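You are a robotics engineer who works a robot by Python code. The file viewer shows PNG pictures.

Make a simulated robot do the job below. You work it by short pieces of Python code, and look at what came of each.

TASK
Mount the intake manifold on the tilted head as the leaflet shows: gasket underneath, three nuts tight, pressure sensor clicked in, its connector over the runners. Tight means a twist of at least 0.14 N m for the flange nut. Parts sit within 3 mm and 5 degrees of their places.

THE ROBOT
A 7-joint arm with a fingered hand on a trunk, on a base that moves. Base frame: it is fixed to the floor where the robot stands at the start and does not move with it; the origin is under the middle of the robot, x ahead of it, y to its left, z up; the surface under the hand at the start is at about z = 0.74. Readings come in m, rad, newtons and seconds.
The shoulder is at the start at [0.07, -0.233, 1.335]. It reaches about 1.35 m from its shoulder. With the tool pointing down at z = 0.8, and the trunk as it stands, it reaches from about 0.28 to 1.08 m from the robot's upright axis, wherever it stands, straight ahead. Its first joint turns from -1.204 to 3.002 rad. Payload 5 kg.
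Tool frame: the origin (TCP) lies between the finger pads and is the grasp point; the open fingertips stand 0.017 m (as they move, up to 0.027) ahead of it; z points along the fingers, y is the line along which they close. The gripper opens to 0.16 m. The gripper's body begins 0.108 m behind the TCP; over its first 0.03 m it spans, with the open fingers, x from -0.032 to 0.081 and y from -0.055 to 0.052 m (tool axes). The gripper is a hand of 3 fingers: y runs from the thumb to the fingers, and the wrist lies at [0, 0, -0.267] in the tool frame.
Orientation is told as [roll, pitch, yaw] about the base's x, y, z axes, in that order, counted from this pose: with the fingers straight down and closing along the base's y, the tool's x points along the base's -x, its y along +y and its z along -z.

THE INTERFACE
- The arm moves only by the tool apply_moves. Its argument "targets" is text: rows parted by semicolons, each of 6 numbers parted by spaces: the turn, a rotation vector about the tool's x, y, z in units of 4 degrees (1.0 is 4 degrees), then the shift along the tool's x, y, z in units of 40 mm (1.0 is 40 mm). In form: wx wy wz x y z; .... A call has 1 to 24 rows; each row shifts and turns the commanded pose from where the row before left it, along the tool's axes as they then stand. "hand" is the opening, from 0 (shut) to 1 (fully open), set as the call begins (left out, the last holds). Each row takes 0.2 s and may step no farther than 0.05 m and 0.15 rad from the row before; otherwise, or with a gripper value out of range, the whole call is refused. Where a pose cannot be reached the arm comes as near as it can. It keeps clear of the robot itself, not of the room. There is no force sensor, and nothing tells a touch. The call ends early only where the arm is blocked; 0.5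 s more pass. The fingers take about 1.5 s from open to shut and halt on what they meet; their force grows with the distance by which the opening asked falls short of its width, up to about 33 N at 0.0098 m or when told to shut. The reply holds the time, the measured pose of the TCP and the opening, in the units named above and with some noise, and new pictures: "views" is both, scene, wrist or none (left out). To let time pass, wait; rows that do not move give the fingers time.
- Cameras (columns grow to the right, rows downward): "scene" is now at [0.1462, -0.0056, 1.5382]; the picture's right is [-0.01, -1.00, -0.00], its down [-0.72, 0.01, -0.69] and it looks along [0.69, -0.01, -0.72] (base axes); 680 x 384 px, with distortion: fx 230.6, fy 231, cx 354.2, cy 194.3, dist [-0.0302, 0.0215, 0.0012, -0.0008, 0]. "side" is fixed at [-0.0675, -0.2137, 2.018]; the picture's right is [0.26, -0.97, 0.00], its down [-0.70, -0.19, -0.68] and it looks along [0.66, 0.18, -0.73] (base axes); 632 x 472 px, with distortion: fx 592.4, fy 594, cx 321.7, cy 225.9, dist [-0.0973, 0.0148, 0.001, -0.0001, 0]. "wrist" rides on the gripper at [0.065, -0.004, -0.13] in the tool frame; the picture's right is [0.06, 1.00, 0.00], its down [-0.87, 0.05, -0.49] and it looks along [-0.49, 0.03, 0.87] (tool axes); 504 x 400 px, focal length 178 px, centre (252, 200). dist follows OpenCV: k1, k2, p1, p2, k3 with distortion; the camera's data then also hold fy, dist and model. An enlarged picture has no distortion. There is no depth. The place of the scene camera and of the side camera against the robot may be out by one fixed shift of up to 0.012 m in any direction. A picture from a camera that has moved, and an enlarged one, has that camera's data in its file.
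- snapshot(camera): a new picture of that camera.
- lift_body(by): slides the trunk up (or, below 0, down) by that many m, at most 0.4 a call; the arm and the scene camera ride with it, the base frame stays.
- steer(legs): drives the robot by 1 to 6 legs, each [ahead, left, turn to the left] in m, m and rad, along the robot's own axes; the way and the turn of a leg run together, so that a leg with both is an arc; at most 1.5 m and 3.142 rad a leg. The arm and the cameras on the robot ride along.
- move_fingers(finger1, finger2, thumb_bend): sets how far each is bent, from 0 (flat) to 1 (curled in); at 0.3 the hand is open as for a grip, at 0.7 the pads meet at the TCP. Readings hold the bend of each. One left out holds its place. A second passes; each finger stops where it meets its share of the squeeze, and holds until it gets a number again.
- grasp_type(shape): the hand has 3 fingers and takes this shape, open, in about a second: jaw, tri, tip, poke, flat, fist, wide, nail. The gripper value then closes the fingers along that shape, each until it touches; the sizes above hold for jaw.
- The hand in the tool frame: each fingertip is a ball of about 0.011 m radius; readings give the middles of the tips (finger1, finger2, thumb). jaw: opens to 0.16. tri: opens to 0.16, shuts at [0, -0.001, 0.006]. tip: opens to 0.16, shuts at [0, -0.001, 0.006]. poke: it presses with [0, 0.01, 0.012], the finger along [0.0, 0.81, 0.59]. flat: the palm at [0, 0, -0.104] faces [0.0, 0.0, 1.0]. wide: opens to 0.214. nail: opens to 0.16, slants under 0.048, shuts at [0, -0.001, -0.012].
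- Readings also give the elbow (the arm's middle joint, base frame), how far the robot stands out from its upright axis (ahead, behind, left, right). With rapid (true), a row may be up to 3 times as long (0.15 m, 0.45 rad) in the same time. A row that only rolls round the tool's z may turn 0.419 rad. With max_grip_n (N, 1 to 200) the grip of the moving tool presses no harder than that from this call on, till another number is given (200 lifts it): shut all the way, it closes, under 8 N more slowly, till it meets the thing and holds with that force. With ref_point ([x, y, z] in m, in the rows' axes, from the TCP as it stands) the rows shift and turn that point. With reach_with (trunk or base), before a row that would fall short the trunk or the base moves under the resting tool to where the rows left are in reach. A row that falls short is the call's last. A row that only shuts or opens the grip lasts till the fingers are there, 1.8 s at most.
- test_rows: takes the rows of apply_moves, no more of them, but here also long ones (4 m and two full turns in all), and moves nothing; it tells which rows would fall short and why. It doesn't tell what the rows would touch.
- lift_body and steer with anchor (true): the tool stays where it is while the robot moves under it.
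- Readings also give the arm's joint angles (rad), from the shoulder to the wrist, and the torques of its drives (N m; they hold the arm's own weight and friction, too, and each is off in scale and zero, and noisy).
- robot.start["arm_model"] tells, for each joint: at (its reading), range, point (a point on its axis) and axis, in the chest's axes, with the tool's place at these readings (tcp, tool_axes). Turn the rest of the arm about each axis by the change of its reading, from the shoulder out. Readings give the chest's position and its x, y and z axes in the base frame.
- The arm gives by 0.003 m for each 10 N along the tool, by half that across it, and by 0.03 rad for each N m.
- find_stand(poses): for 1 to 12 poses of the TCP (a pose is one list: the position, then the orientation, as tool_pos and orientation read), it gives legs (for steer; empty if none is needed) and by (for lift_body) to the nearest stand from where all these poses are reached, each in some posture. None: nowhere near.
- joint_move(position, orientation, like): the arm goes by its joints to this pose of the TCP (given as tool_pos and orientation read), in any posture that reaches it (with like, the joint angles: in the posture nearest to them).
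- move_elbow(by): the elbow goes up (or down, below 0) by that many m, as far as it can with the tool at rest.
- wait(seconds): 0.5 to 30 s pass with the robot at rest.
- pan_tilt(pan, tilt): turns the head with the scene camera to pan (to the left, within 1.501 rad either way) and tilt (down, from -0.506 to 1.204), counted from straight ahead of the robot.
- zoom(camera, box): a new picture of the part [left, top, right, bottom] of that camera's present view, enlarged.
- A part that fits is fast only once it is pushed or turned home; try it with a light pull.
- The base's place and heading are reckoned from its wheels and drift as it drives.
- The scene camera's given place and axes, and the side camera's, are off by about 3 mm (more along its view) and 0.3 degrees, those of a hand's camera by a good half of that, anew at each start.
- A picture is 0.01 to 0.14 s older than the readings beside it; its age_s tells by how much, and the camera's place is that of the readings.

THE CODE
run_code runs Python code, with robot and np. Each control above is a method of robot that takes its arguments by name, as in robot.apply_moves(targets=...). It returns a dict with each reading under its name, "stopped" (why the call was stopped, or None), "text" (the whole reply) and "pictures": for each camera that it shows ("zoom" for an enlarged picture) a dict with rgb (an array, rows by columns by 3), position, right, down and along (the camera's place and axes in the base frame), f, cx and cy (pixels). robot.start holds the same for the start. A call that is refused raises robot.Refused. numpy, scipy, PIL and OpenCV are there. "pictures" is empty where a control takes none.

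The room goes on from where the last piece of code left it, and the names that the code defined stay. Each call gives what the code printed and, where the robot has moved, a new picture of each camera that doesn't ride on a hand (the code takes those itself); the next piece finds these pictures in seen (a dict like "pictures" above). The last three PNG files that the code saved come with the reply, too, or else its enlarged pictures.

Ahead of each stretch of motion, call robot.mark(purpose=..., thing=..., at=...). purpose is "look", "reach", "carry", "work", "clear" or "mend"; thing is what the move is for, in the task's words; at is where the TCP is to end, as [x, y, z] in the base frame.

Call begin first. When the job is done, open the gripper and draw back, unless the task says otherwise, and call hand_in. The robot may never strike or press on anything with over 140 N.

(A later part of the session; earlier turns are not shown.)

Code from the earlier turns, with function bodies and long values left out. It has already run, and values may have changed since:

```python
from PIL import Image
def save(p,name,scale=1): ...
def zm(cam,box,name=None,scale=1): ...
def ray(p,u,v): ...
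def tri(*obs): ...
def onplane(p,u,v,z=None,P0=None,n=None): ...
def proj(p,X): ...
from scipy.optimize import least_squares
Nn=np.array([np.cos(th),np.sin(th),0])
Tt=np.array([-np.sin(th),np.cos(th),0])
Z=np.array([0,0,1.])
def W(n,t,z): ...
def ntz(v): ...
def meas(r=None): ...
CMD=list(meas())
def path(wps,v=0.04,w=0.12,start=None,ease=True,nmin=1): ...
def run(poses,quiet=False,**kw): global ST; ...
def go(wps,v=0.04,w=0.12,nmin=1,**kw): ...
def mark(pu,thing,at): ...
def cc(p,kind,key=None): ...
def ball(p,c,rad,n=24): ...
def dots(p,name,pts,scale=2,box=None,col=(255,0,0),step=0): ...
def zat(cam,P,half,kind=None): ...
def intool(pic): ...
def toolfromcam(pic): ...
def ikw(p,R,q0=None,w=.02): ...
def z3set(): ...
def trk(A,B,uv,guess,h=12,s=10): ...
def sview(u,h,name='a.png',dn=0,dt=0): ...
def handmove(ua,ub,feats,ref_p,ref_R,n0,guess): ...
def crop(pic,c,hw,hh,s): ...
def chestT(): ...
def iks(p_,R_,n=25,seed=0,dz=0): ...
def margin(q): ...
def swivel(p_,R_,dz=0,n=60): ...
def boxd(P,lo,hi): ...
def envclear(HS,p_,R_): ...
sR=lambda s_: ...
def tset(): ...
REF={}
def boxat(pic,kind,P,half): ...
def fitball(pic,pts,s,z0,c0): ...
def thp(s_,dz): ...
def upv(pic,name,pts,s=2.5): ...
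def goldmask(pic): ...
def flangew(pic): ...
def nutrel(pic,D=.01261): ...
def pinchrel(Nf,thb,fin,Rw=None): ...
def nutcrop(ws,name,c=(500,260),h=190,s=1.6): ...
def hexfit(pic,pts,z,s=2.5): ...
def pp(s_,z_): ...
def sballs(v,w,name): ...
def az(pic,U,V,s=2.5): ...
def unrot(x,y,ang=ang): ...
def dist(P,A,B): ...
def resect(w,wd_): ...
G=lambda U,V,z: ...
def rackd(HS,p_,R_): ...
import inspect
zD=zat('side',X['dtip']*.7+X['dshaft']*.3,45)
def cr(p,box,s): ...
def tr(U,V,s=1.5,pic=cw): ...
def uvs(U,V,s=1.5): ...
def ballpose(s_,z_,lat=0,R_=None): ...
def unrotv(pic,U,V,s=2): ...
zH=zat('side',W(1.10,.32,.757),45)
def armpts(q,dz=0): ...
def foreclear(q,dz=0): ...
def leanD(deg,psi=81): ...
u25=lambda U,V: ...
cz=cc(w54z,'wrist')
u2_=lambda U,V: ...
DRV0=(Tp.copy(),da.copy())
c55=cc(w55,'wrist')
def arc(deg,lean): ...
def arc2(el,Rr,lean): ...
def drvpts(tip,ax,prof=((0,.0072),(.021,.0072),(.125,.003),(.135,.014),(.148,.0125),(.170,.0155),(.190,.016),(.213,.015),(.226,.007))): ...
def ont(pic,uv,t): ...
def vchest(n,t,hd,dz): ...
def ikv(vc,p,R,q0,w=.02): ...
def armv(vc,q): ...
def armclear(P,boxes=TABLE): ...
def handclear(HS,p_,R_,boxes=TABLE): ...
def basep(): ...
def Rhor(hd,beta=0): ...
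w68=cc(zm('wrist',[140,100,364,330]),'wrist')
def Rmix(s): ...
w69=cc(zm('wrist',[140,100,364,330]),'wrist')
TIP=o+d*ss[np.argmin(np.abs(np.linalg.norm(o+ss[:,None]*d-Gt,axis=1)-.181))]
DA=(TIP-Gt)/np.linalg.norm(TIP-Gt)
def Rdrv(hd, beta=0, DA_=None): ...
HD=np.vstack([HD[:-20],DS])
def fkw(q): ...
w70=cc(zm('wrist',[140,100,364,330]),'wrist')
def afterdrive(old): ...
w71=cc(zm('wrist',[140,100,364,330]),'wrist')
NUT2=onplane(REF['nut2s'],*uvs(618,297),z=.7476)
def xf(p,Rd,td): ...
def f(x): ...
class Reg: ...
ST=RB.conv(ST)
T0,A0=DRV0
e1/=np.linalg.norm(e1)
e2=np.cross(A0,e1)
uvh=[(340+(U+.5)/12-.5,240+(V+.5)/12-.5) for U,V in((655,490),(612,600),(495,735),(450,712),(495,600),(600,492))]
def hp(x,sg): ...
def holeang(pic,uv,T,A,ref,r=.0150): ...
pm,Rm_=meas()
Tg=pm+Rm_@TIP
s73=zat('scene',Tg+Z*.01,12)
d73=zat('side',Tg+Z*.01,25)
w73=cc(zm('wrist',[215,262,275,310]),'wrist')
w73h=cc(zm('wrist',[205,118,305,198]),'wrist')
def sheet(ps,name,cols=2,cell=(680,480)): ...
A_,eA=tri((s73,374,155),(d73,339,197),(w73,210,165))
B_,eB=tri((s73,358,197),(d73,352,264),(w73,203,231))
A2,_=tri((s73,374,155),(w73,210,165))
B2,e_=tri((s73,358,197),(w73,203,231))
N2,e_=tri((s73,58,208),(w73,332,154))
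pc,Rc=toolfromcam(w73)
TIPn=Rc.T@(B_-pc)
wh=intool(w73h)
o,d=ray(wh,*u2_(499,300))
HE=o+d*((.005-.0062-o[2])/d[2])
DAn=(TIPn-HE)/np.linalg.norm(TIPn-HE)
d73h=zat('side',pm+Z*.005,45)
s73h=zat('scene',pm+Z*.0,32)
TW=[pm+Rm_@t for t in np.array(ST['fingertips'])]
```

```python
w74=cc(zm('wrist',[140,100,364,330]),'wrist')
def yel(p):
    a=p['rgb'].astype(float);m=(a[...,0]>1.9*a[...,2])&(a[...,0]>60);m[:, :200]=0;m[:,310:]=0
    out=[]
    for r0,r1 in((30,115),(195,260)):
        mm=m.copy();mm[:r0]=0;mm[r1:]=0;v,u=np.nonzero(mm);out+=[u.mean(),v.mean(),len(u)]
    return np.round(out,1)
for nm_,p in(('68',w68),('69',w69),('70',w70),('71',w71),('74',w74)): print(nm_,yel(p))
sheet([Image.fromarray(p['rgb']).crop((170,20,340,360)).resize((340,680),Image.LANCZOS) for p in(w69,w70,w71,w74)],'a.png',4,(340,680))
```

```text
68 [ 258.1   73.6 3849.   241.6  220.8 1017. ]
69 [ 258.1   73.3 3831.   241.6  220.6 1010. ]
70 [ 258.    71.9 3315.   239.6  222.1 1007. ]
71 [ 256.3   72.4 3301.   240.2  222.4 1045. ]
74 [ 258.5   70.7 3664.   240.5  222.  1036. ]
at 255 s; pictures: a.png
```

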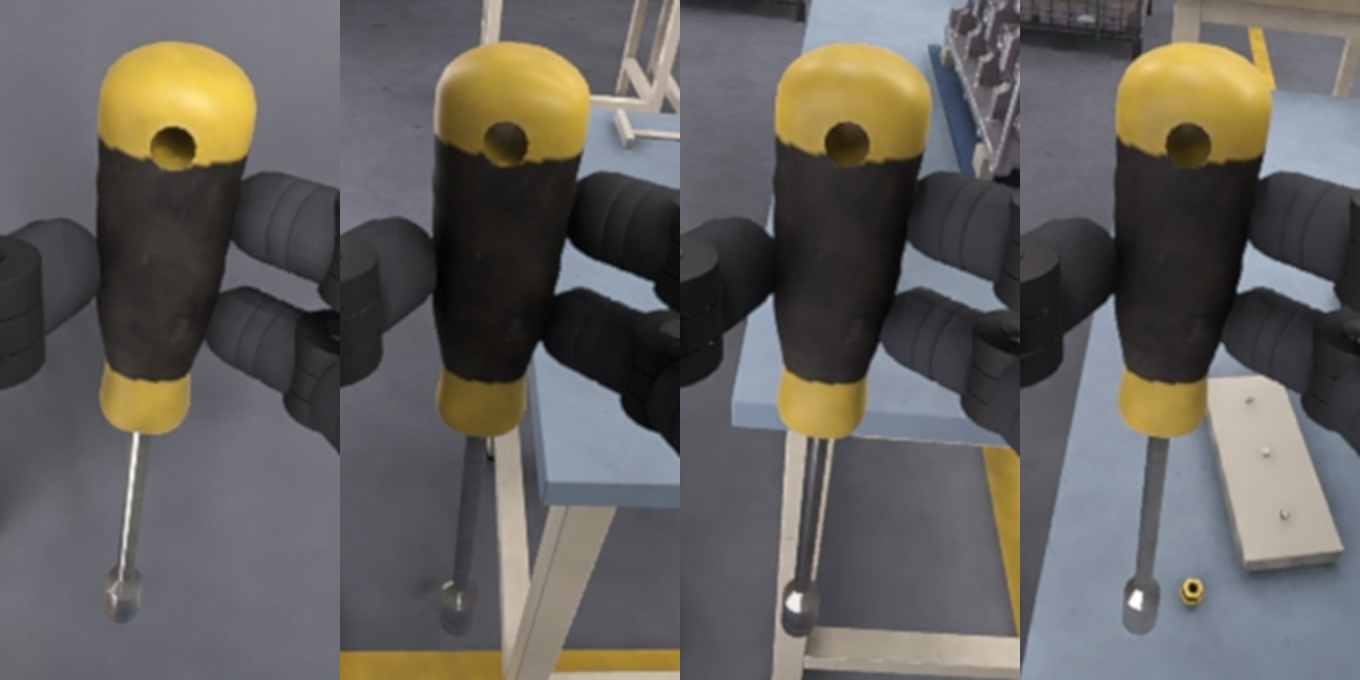

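```python
TIP=TIPn.copy();DA=TIP-np.array([0,-.001,.010]);DA/=np.linalg.norm(DA)
DS=np.array([np.r_[TIP-DA*s,.016 if s>.125 else .007] for s in np.linspace(0,.22,20)]);HD=np.vstack([HD[:-20],DS])
OFF=B_-(CMD[0]+CMD[1]@TIP);print(ntz(OFF))
def tippose(tip,hd,beta=0): R_=Rdrv(hd,beta);return(tip-OFF-R_@TIP,R_)
NT2=W(.6545,.4967,.7476)
wp=[tippose(NT2+Z*.030-Nn*.004-Tt*.006,68),tippose(NT2+Z*.005,63)]
q=np.array(ST['joint angles'])
for p_,R_ in path(wp): q,e=ikw(p_,R_,q);print(np.round(q,2),round(e,3),handclear(HD[:-20],p_,R_))
mark('reach','flange nut',wp[-1][0]);go(wp,v=.02,w=.09)
BSn=[398,270.2,422,283.8];BWt=[220,268,270,308]
def views(P,hs=12,hd_=25): return zat('scene',P,hs),cc(zm('wrist',BWt),'wrist'),zat('side',P,hd_)
v1=views(NT2+Z*.008);sheet(v1,'a.png')
```

```text
[ 0.0011 -0.0016 -0.004 ]
[ 0.72  1.53 -1.33  2.19 -0.17  0.75  2.38] 0.0 74
[ 0.68  1.53 -1.37  2.22 -0.03  0.64  2.41] 0.0 74
[ 0.63  1.52 -1.4   2.25  0.1   0.53  2.42] 0.0 75
[ 0.57  1.49 -1.44  2.26  0.23  0.42  2.4 ] 0.0 75
[ 0.54  1.46 -1.46  2.26  0.29  0.36  2.37] 0.0 75
t 257.4 stopped None ntz [0.6497 0.4887 0.9334] err mm [-0.09 -0.35 -2.32] rot mrad [-2.2 -2.9  7.6] w 0.0281
  q [0.527, 1.463, -1.449, 2.267, 0.274, 0.358, 2.356] tq [12.74, 36.76, 18.26, 16.68, 3.18, 0.9, 0.25] 
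  tips [[0.0149, 0.023, 0.0047], [-0.015, 0.0209, 0.0058], [0.0001, -0.0258, 0.0056]] bend [0.64, 0.65, 0.63]
at 257 s; pictures: scene, side, a.png
```

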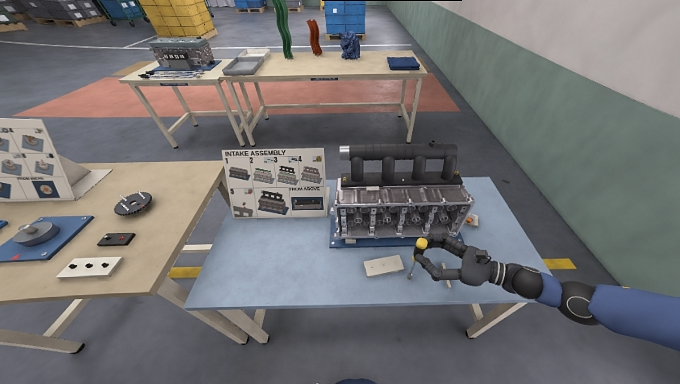

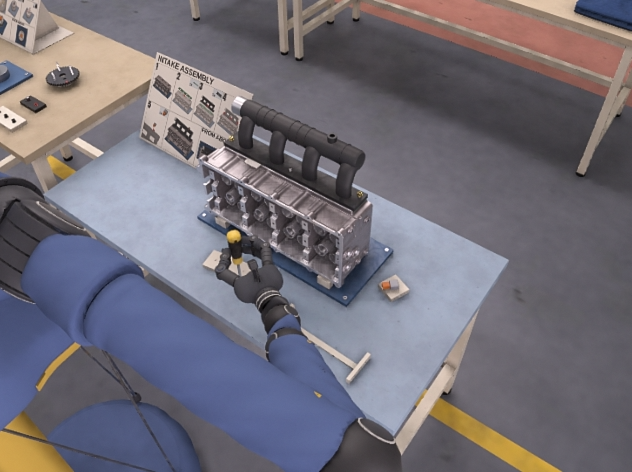

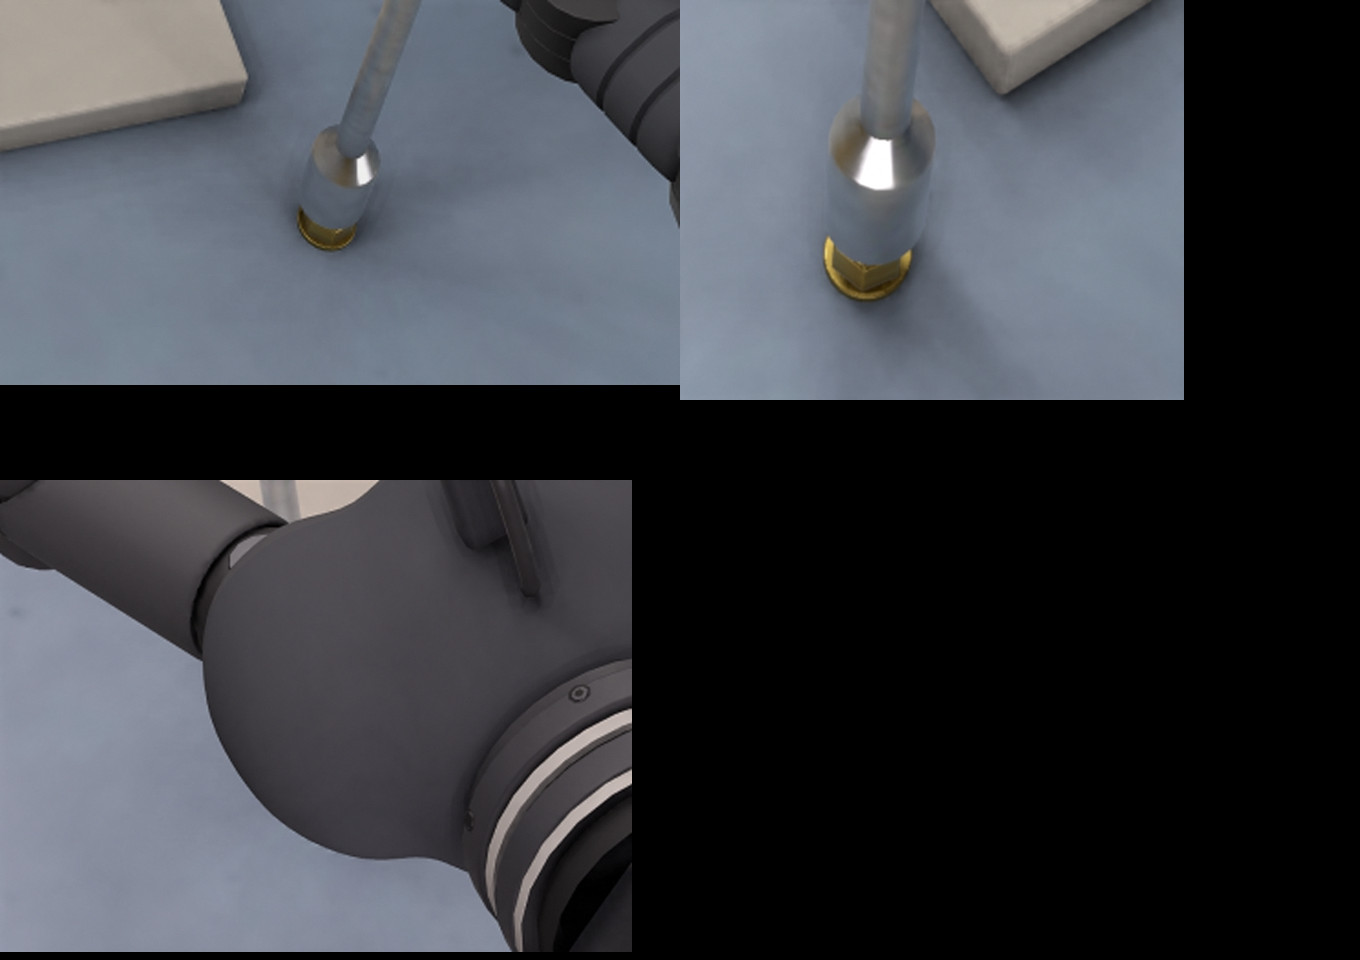

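```python
def big(p,box,s,g=.8):
    im=Image.fromarray(p['rgb']).crop(box);a=np.array(im.resize((im.width*s,im.height*s),Image.BICUBIC)).astype(float);return Image.fromarray(np.clip((a/255)**g*255,0,255).astype('uint8'))
BA=(280,110,400,270);BB=(120,80,280,310)
big(v1[0],BA,6).save('a.png');big(v1[1],BB,4).save('b.png')
def ub(box,s,U,V): return box[0]+(U+.5)/s-.5,box[1]+(V+.5)/s-.5
```

```text
at 257 s; pictures: a.png, b.png
```

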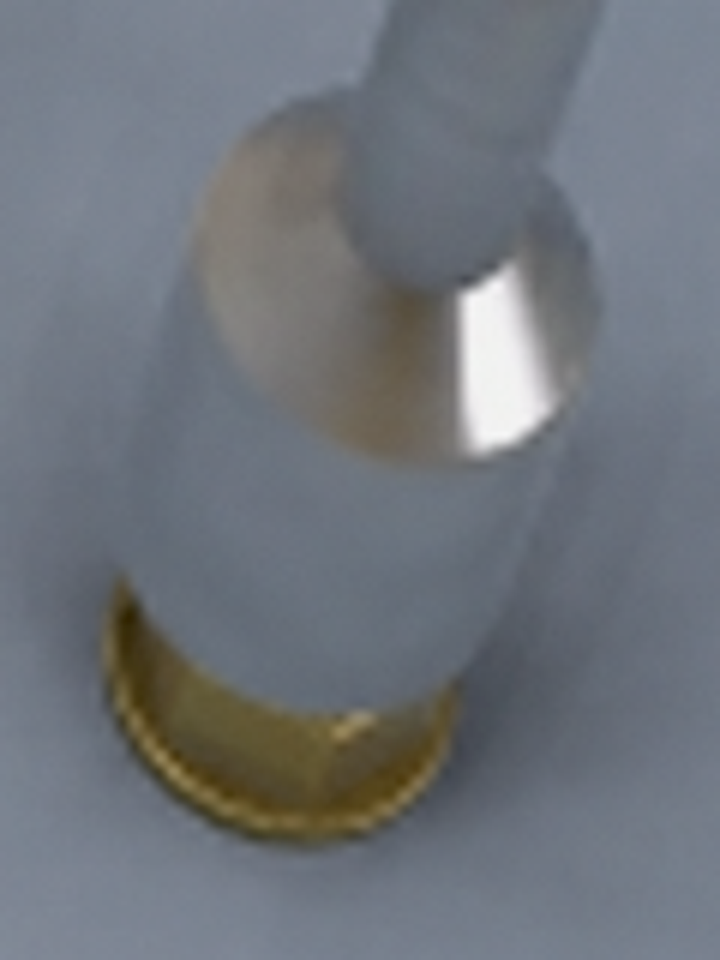

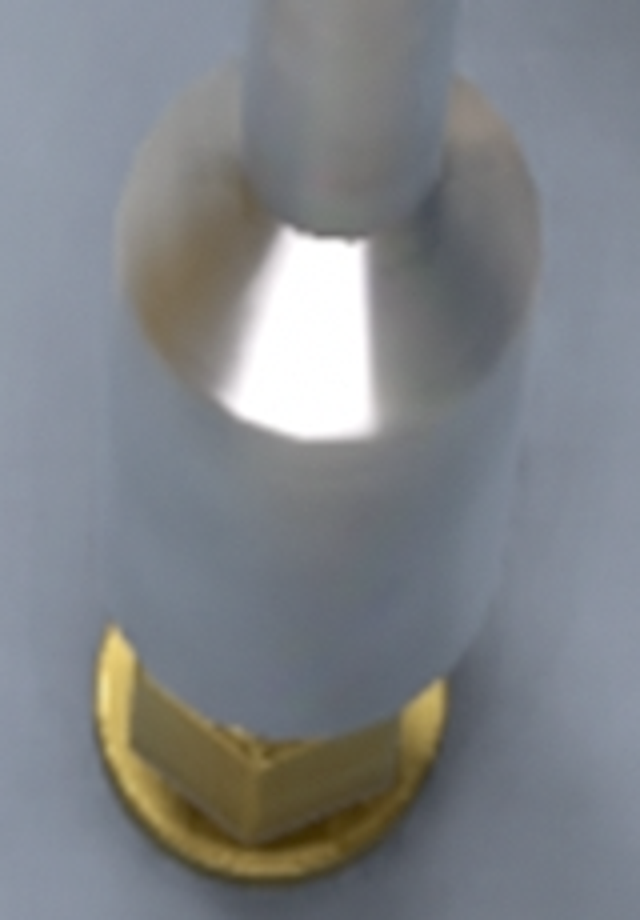

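```python
def fitcirc(obs,c0,nrm=None,r=None):
    nrm=Z if nrm is None else nrm
    def f(x):
        out=[]
        for pic,pts in obs:
            for uv in pts:
                o,d=ray(pic,*uv);p=o+d*((x[:3]-o)@nrm/(d@nrm));rad=(p-x[:3]);L=np.linalg.norm(rad);rad/=L
                tn=np.cross(nrm,rad);m=np.cross(d,tn);m/=np.linalg.norm(m)
                out.append((L-(r or x[3]))*abs(rad@m)*1e3)
        return np.r_[out,0 if r is None else x[3]]
    s=least_squares(f,np.r_[c0,.007 if r is None else 0],x_scale=1e-3);return s.x[:3],(r or s.x[3]),np.sqrt(np.mean(s.fun**2))
U=lambda box,s,L:[ub(box,s,*p) for p in L]
En=fitcirc([(v1[0],U(BA,6,[(125,572),(165,645),(240,700),(330,713),(410,700),(470,665)])),(v1[1],U(BB,4,[(120,628),(165,685),(235,725),(305,740),(375,725),(445,678)]))],NT2,r=.0072)
Sh=fitcirc([(v1[0],U(BA,6,[(195,240),(225,360),(310,440),(420,467),(530,440),(600,320),(560,185),(260,115)])),(v1[1],U(BB,4,[(115,240),(150,345),(230,415),(320,442),(420,420),(510,345),(545,240),(510,120),(160,125)]))],NT2+Z*.02)
Fl=fitcirc([(v1[0],U(BA,6,[(100,650),(120,735),(190,810),(290,848),(390,820),(452,750)])),(v1[1],U(BB,4,[(92,700),(110,785),(180,860),(270,888),(360,862),(430,785)]))],NT2-Z*.008,r=.0066)
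for c in(En,Sh,Fl): print(ntz(c[0]),c[1:],np.round(ntz(c[0]-Fl[0])*1e3,2))
print(hexfit(v1[1],[((BB[0]+(u+.5)/4)-.5,(BB[1]+(v+.5)/4)-.5) for u,v in((130,750),(250,845),(393,782))],.741,1)[1:])
P_=[onplane(v1[1],*ub(BB,4,u,v),z=Fl[0][2]+.0015) for u,v in((130,750),(250,845),(393,782))];print([np.degrees(np.arctan2((p-Fl[0])@Tt,(p-Fl[0])@Nn)) for p in P_],np.degrees(np.arctan2((P_[2]-P_[0])@Tt,(P_[2]-P_[0])@Nn)))
```

```text
[0.6552 0.4969 0.7489] (0.0072, np.float64(0.5326286658908798)) [ 1.08  0.35 10.77]
[0.655  0.4973 0.7711] (np.float64(0.007503494723198045), np.float64(0.5485971401372901)) [ 0.84  0.73 32.98]
[0.6541 0.4966 0.7381] (0.0066, np.float64(0.5403360733924056)) [0. 0. 0.]
(np.float64(25.595760049681356), np.float64(0.003959352803755295))
[np.float64(-176.58739721894804), np.float64(-124.64951663898515), np.float64(-68.76482526310642)] -30.010506825420325
at 257 s; pictures: none, as the robot has not moved
```

```python
p0_,R0_=CMD[0].copy(),CMD[1].copy();d_=W(-.0009,-.0004,0)
run([(p0_+d_-Z*.0008,R0_),(p0_+d_-Z*.002,R0_),(p0_+d_-Z*.0035,R0_),(p0_+d_-Z*.005,R0_)])
v2=views(NT2+Z*.008);sheet([big(v2[0],BA,5),big(v2[1],BB,4)],'a.png',2,(640,920))
```

```text
t 258.6 stopped None ntz [0.6505 0.4897 0.9279] err mm [ 1.55  1.02 -2.82] rot mrad [-2.2 -2.9  7.6] w 0.0281
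  q [0.522, 1.457, -1.45, 2.26, 0.278, 0.361, 2.351] tq [12.73, 34.44, 17.04, 16.62, 3.16, 0.89, 0.45] 
  tips [[0.0149, 0.023, 0.0047], [-0.015, 0.0209, 0.0058], [0.0001, -0.0258, 0.0056]] bend [0.64, 0.65, 0.63]
at 259 s; pictures: scene, side, a.png
```

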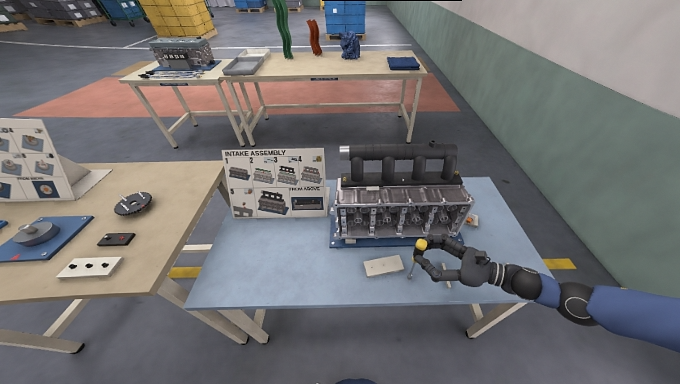

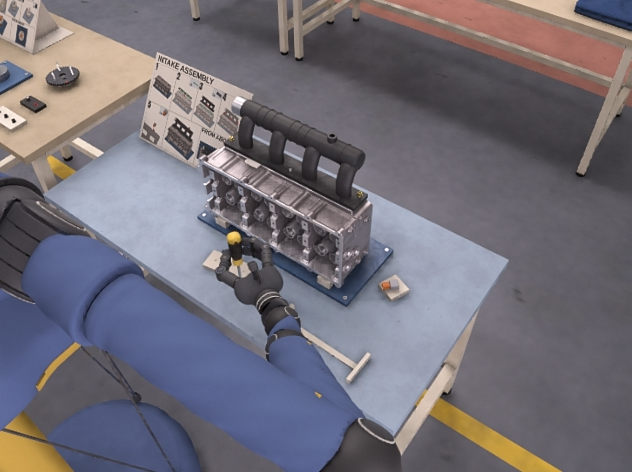

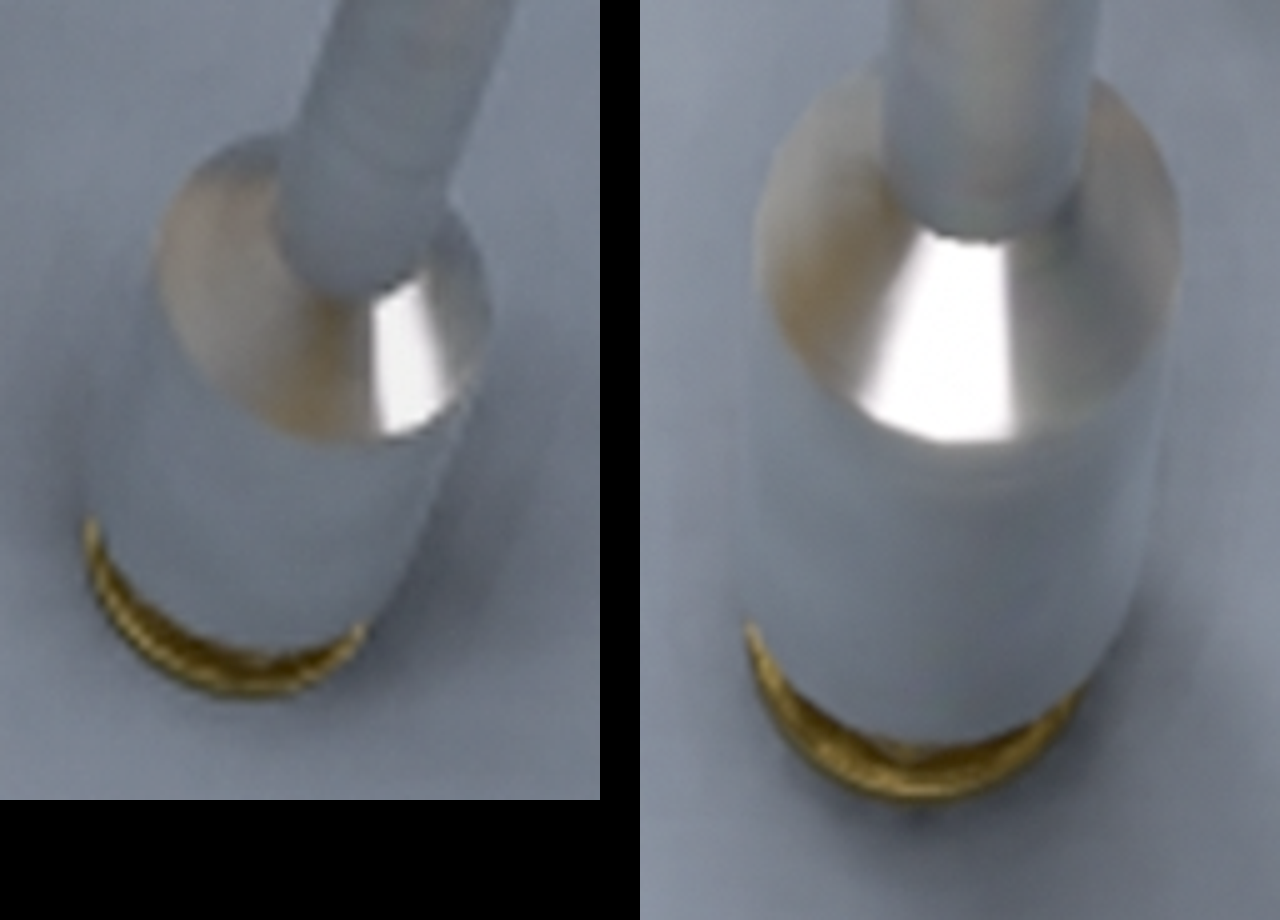

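```python
p0_,R0_=CMD[0].copy(),CMD[1].copy()
run([(p0_-Z*.0015,R0_),(p0_-Z*.0028,R0_),(p0_-Z*.0036,R0_)])
v3=views(NT2+Z*.008);sheet([big(v3[0],BA,5),big(v3[1],BB,4)],'a.png',2,(640,920))
for v in(v1,v2,v3): print(trk(v1[0],v[0],ub(BA,6,480,370),ub(BA,6,480,370+(60 if v is not v1 else 0)),20,18) if True else '')
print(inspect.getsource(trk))
```

```text
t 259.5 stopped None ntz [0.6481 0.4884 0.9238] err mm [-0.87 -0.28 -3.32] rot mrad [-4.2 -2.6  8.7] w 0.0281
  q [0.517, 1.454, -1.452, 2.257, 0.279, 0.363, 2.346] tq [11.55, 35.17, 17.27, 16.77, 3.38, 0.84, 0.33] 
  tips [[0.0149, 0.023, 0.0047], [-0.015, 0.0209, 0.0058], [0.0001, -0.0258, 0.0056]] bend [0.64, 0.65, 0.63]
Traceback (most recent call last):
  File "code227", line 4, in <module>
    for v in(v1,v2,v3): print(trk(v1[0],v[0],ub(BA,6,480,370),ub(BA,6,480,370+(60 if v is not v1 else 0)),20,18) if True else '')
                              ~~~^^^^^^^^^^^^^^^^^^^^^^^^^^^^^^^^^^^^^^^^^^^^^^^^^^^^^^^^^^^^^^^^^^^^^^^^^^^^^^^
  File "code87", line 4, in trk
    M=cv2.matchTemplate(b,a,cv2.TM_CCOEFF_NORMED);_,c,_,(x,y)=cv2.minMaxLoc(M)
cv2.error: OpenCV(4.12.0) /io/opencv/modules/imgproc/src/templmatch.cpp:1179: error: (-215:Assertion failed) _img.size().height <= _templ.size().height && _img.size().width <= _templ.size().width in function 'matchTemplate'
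at 259 s; pictures: scene, side, a.png
```

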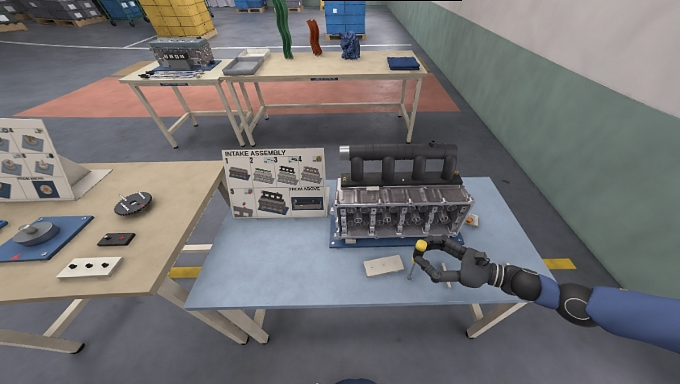

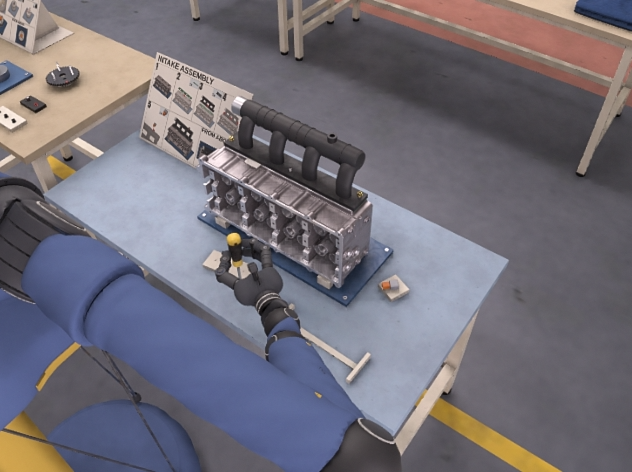

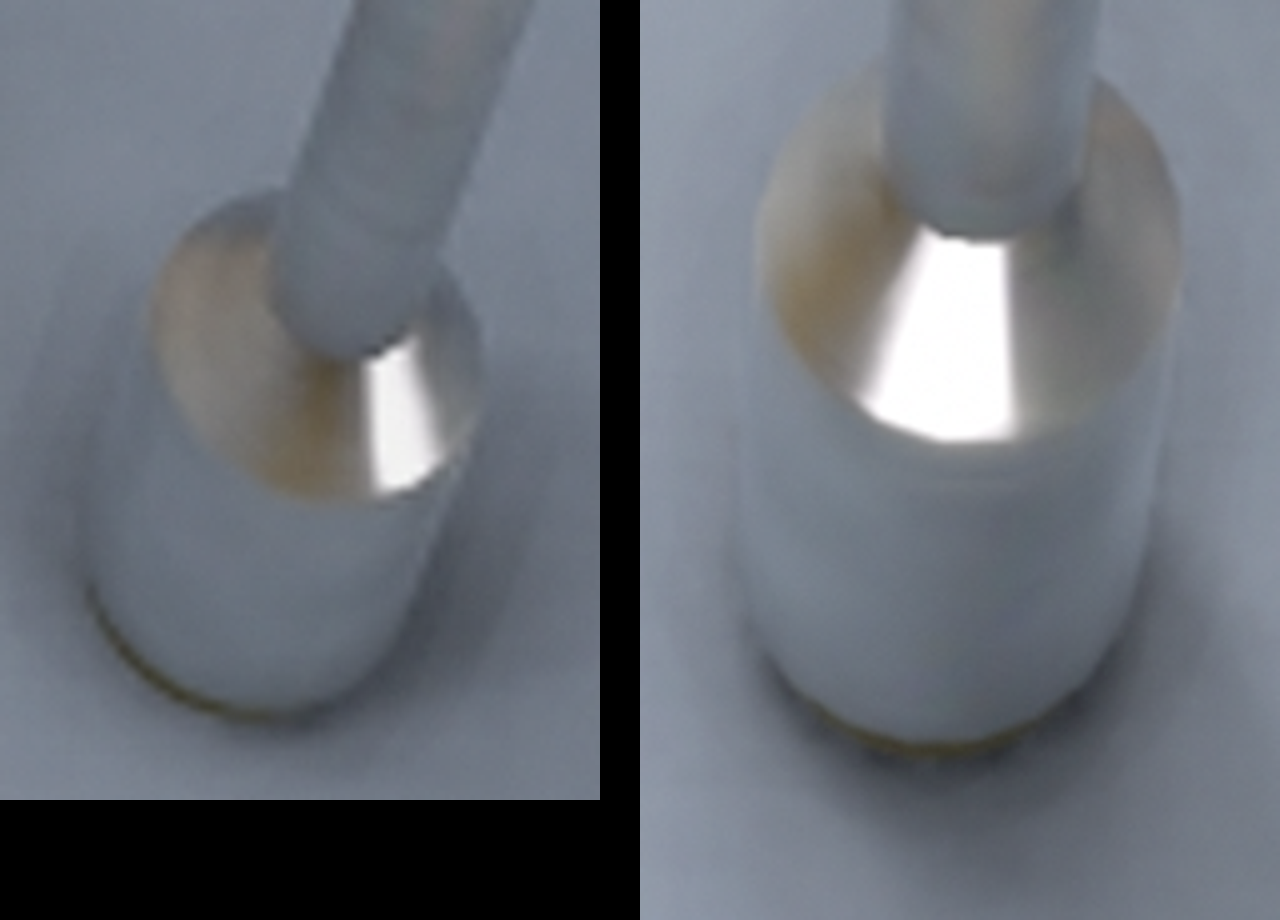

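```python
PSEAT=(CMD[0].copy(),CMD[1].copy())
mark('carry','flange nut',CMD[0]+Z*.0035)
run([(PSEAT[0]+Z*.002,PSEAT[1]),(PSEAT[0]+Z*.004,PSEAT[1])])
v4=views(NT2+Z*.008);sheet([big(v4[0],BA,5),big(v4[1],BB,4)],'a.png',2,(640,920))
```

```text
t 260.3 stopped None ntz [0.6484 0.488  0.9276] err mm [-0.53 -0.7  -3.52] rot mrad [-4.1 -2.4  7.6] w 0.0281
  q [0.52, 1.457, -1.449, 2.262, 0.278, 0.36, 2.351] tq [11.25, 34.6, 16.85, 17.26, 3.35, 0.7, 0.37] 
  tips [[0.0149, 0.023, 0.0047], [-0.015, 0.0209, 0.0058], [0.0001, -0.0258, 0.0056]] bend [0.64, 0.65, 0.63]
at 260 s; pictures: scene, side, a.png
```

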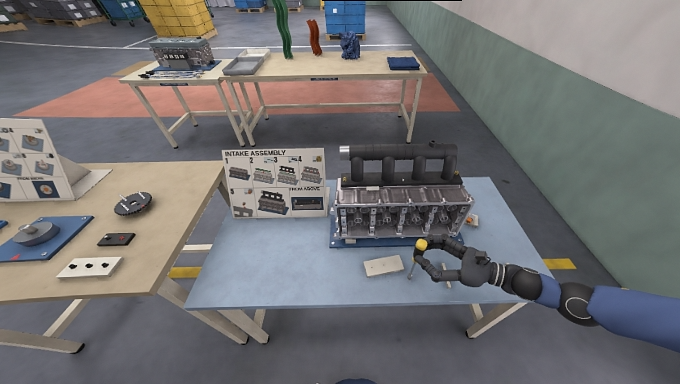

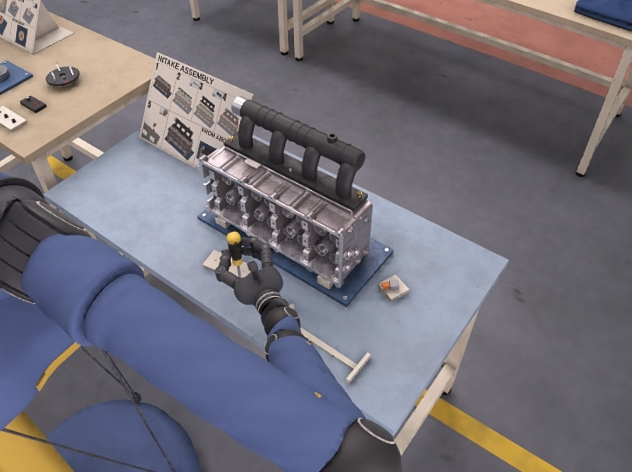

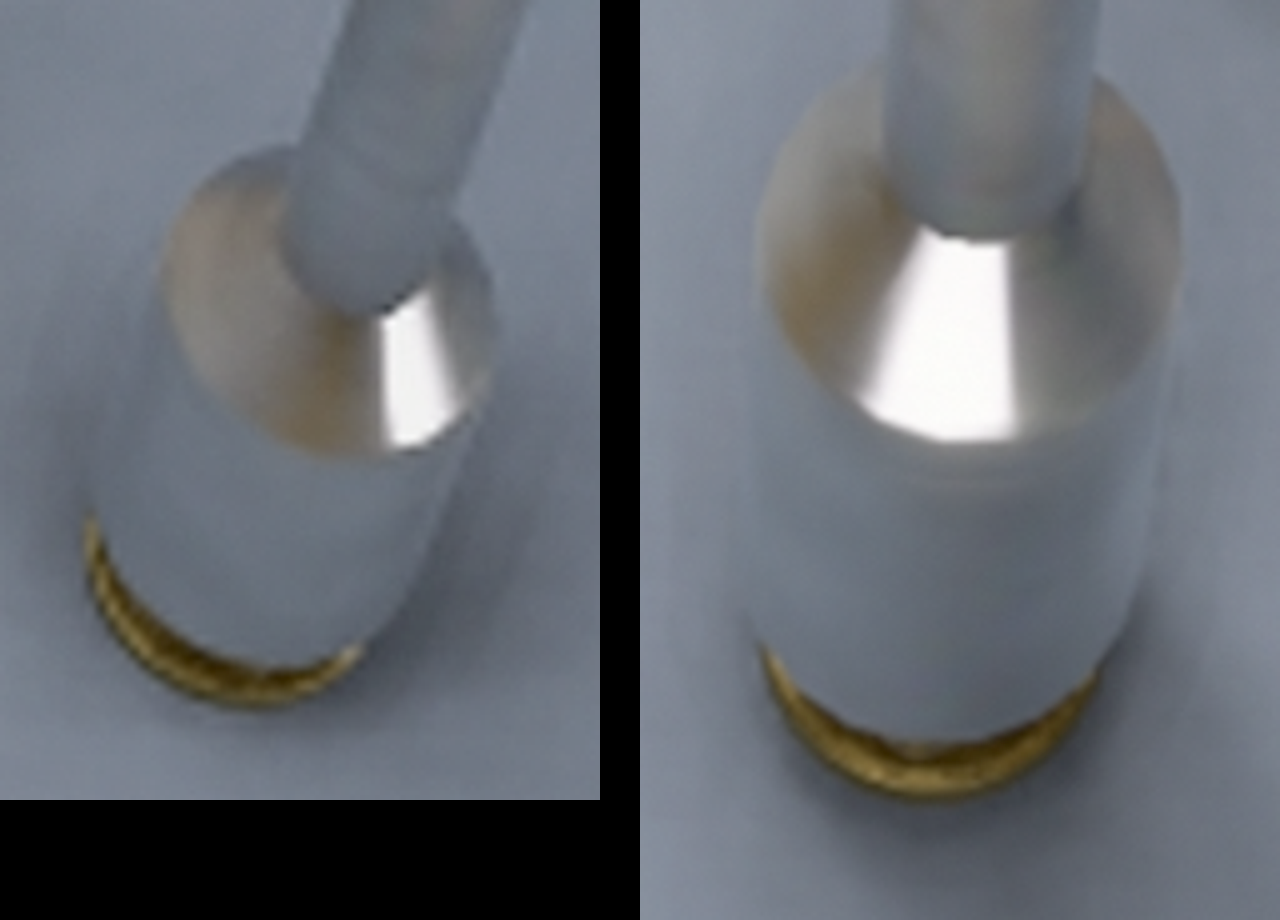

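```python
TS=PSEAT[0]+PSEAT[1]@TIP+OFF;print(ntz(TS))   # socket end, seated
ZT0=TS[2]-.0017
def hdb(b): return 63+27*np.clip(b/50,0,1)**.8
def scoop(b,dz=0):
    a=np.radians(b);hh=np.radians(hdb(b)+90);hv=Nn*np.cos(hh)+Tt*np.sin(hh)
    h=max(.0066*np.sin(a)+.0017*np.cos(a),.0075*np.sin(a)-.0003*np.cos(a))
    return tippose(np.r_[TS[:2],ZT0+h+dz]+hv*(.0066*(1-np.cos(a))+.0015*np.sin(a)),hdb(b),b)
q=np.array(ST['joint angles'])
for b in(0,15,30,45,55,60,65,70,80,90):
    p_,R_=scoop(b);q,e=ikw(p_,R_,q);print(b,ntz(p_),np.round(q,2),round(e,3),handclear(HD[:-20],p_,R_),handclear(HD[-8:],p_,R_),rackd(HD[:-20],p_,R_)[0])
mark('carry','flange nut',scoop(80)[0])
run([(PSEAT[0]+Z*.0015,PSEAT[1]),(PSEAT[0]+Z*.0002,PSEAT[1])]+[scoop(b,.0002) for b in(2,6,11,16,21,26,30,32)])
v5=views(TS+Z*.008);sheet(v5,'a.png')
```

```text
[0.6536 0.4963 0.744 ]
0 [0.6489 0.4887 0.9271] [ 0.52  1.45 -1.45  2.25  0.28  0.36  2.36] 0.0 76 101 133.8
15 [0.6056 0.5017 0.9229] [ 0.53  1.46 -1.46  2.25  0.18  0.48  2.04] 0.0 111 128 132.7
30 [0.5618 0.5024 0.9067] [ 0.52  1.46 -1.49  2.23  0.12  0.58  1.7 ] 0.0 135 115 125.0
45 [0.5233 0.4929 0.8795] [ 0.5   1.45 -1.53  2.18  0.07  0.69  1.35] 0.0 116 96 111.4
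55 [0.5023 0.488  0.8562] [ 0.48  1.43 -1.56  2.14  0.07  0.74  1.12] 0.0 101 83 103.3
60 [0.4933 0.488  0.8433] [ 0.46  1.42 -1.58  2.13  0.09  0.75  1.01] 0.0 95 77 101.2
65 [0.4854 0.488  0.8296] [ 0.45  1.4  -1.6   2.1   0.11  0.77  0.91] 0.0 90 71 99.6
70 [0.4788 0.488  0.8154] [ 0.43  1.38 -1.61  2.08  0.14  0.78  0.81] 0.0 84 65 98.5
80 [0.4693 0.488  0.7857] [ 0.41  1.34 -1.64  2.02  0.18  0.82  0.62] 0.0 76 56 97.7
90 [0.4653 0.488  0.7548] [ 0.39  1.29 -1.66  1.95  0.22  0.86  0.45] 0.0 70 50 98.8
t 262.7 stopped None ntz [0.5563 0.5009 0.9007] err mm [ 0.11 -0.75 -3.17] rot mrad [-3.5 -6.2  3.4] w 0.0285
  q [0.492, 1.466, -1.48, 2.238, 0.11, 0.586, 1.63] tq [11.48, 37.04, 15.54, 16.3, 2.34, 1.1, 0.45] 
  tips [[0.0149, 0.023, 0.0047], [-0.015, 0.0209, 0.0058], [0.0001, -0.0258, 0.0056]] bend [0.64, 0.65, 0.63]
at 263 s; pictures: scene, side, a.png
```

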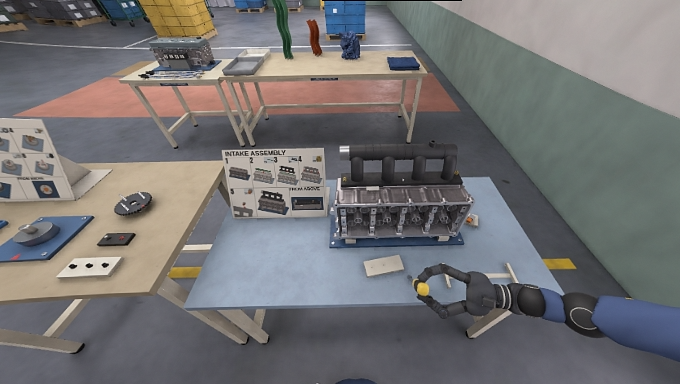

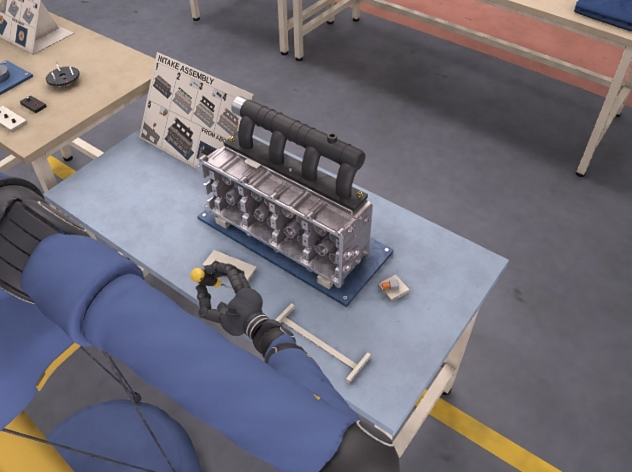

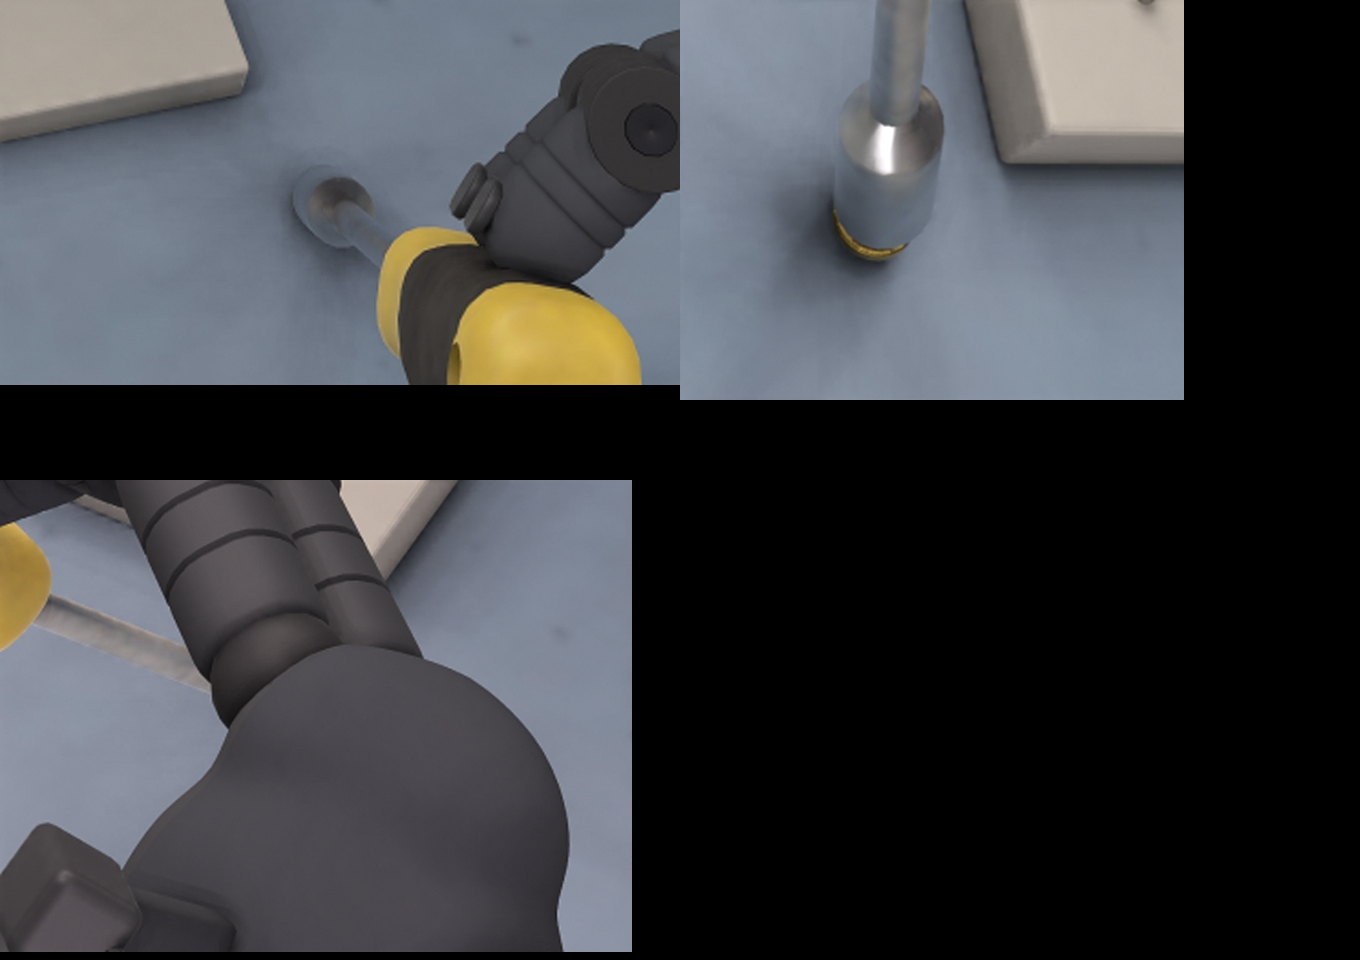

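```python
BB2=(120,60,280,290)
sheet([big(v3[1],BB2,4),big(v5[1],BB2,4)],'a.png',2,(640,920))
w75=cc(zm('wrist',[140,100,364,330]),'wrist');sheet([Image.fromarray(p['rgb']).crop((170,20,340,360)).resize((340,680),Image.LANCZOS) for p in(w74,w75)],'b.png',2,(340,680));print(yel(w74),yel(w75))
```

```text
[ 258.5   70.7 3664.   240.5  222.  1036. ] [ 254.5   73.4 3458.   241.4  221.4 1008. ]
at 263 s; pictures: a.png, b.png
```

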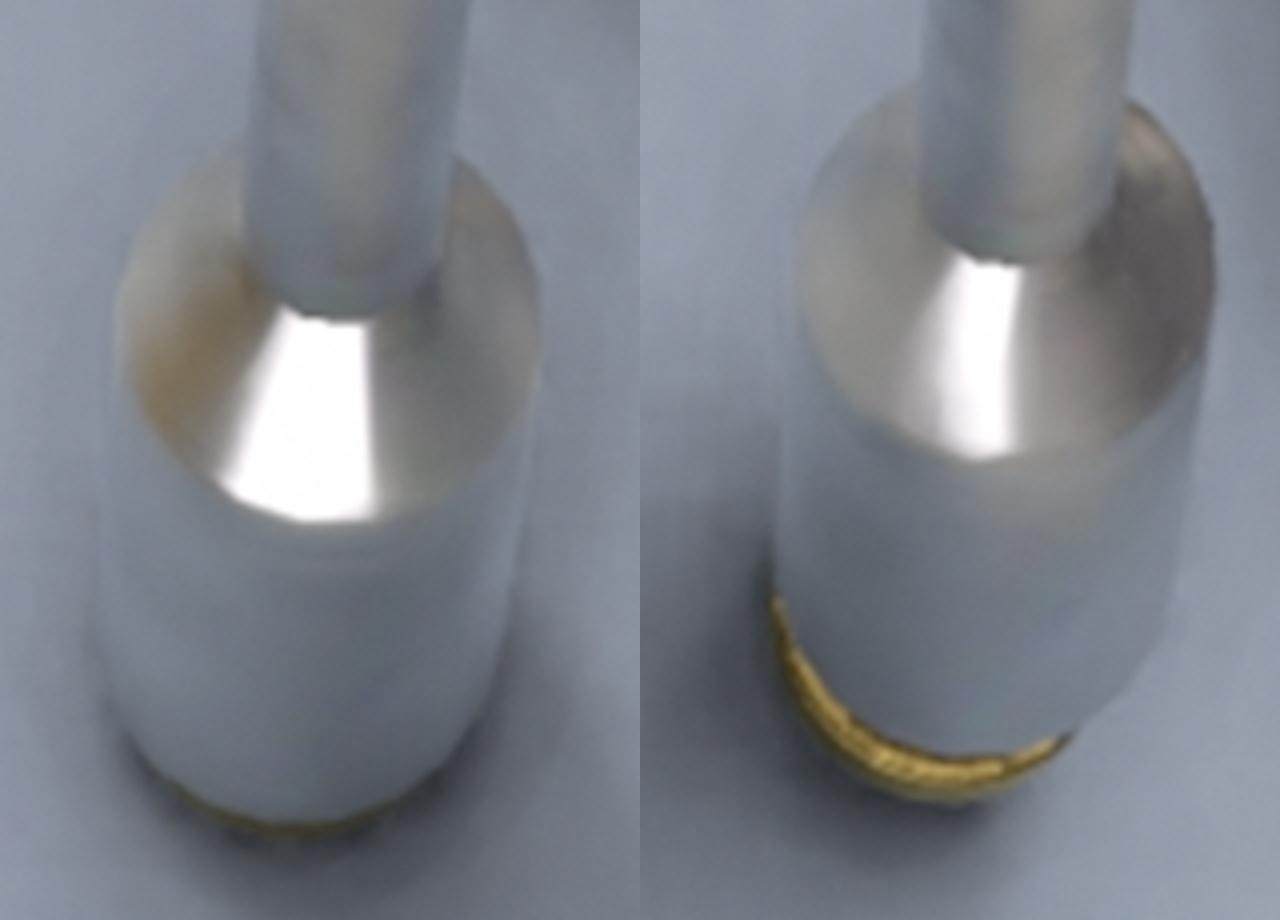

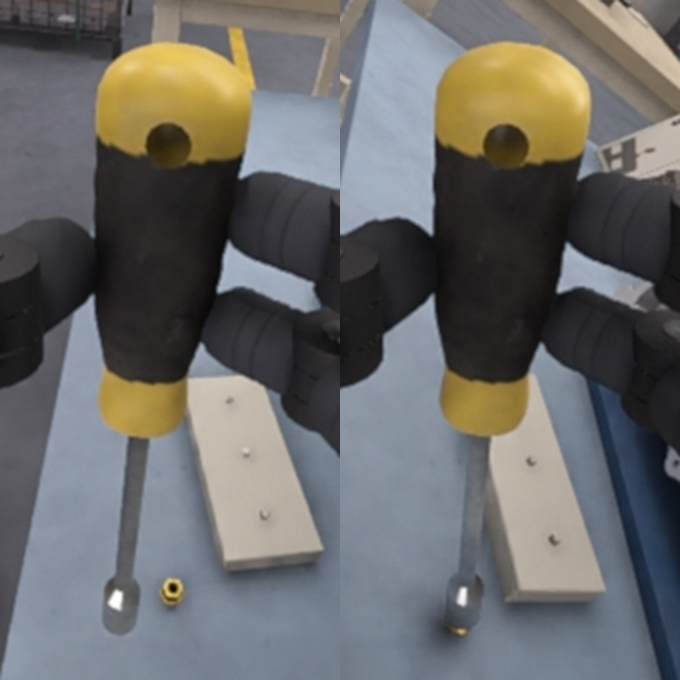

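```python
run([scoop(b,dz) for b,dz in((32.5,-.0008),(34,-.0015),(38,-.0016),(43,-.0016),(48,-.0016),(53,-.0016),(56,-.0016))])
v6=views(TS+Z*.008);sheet([big(v6[1],BB2,4),big(v6[0],(260,100,420,330),4)],'a.png',2,(640,920));save(v6[2],'b.png')
```

```text
t 264.7 stopped None ntz [0.4988 0.4859 0.8506] err mm [-1.57 -2.09 -1.5 ] rot mrad [-5.8 -2.7  6. ] w 0.0287
  q [0.442, 1.438, -1.529, 2.149, 0.054, 0.738, 1.075] tq [9.58, 36.87, 14.3, 16.04, 2.16, 1.2, 0.34] 
  tips [[0.0149, 0.023, 0.0047], [-0.015, 0.0209, 0.0058], [0.0001, -0.0258, 0.0056]] bend [0.64, 0.65, 0.63]
at 265 s; pictures: scene, side, a.png, b.png
```

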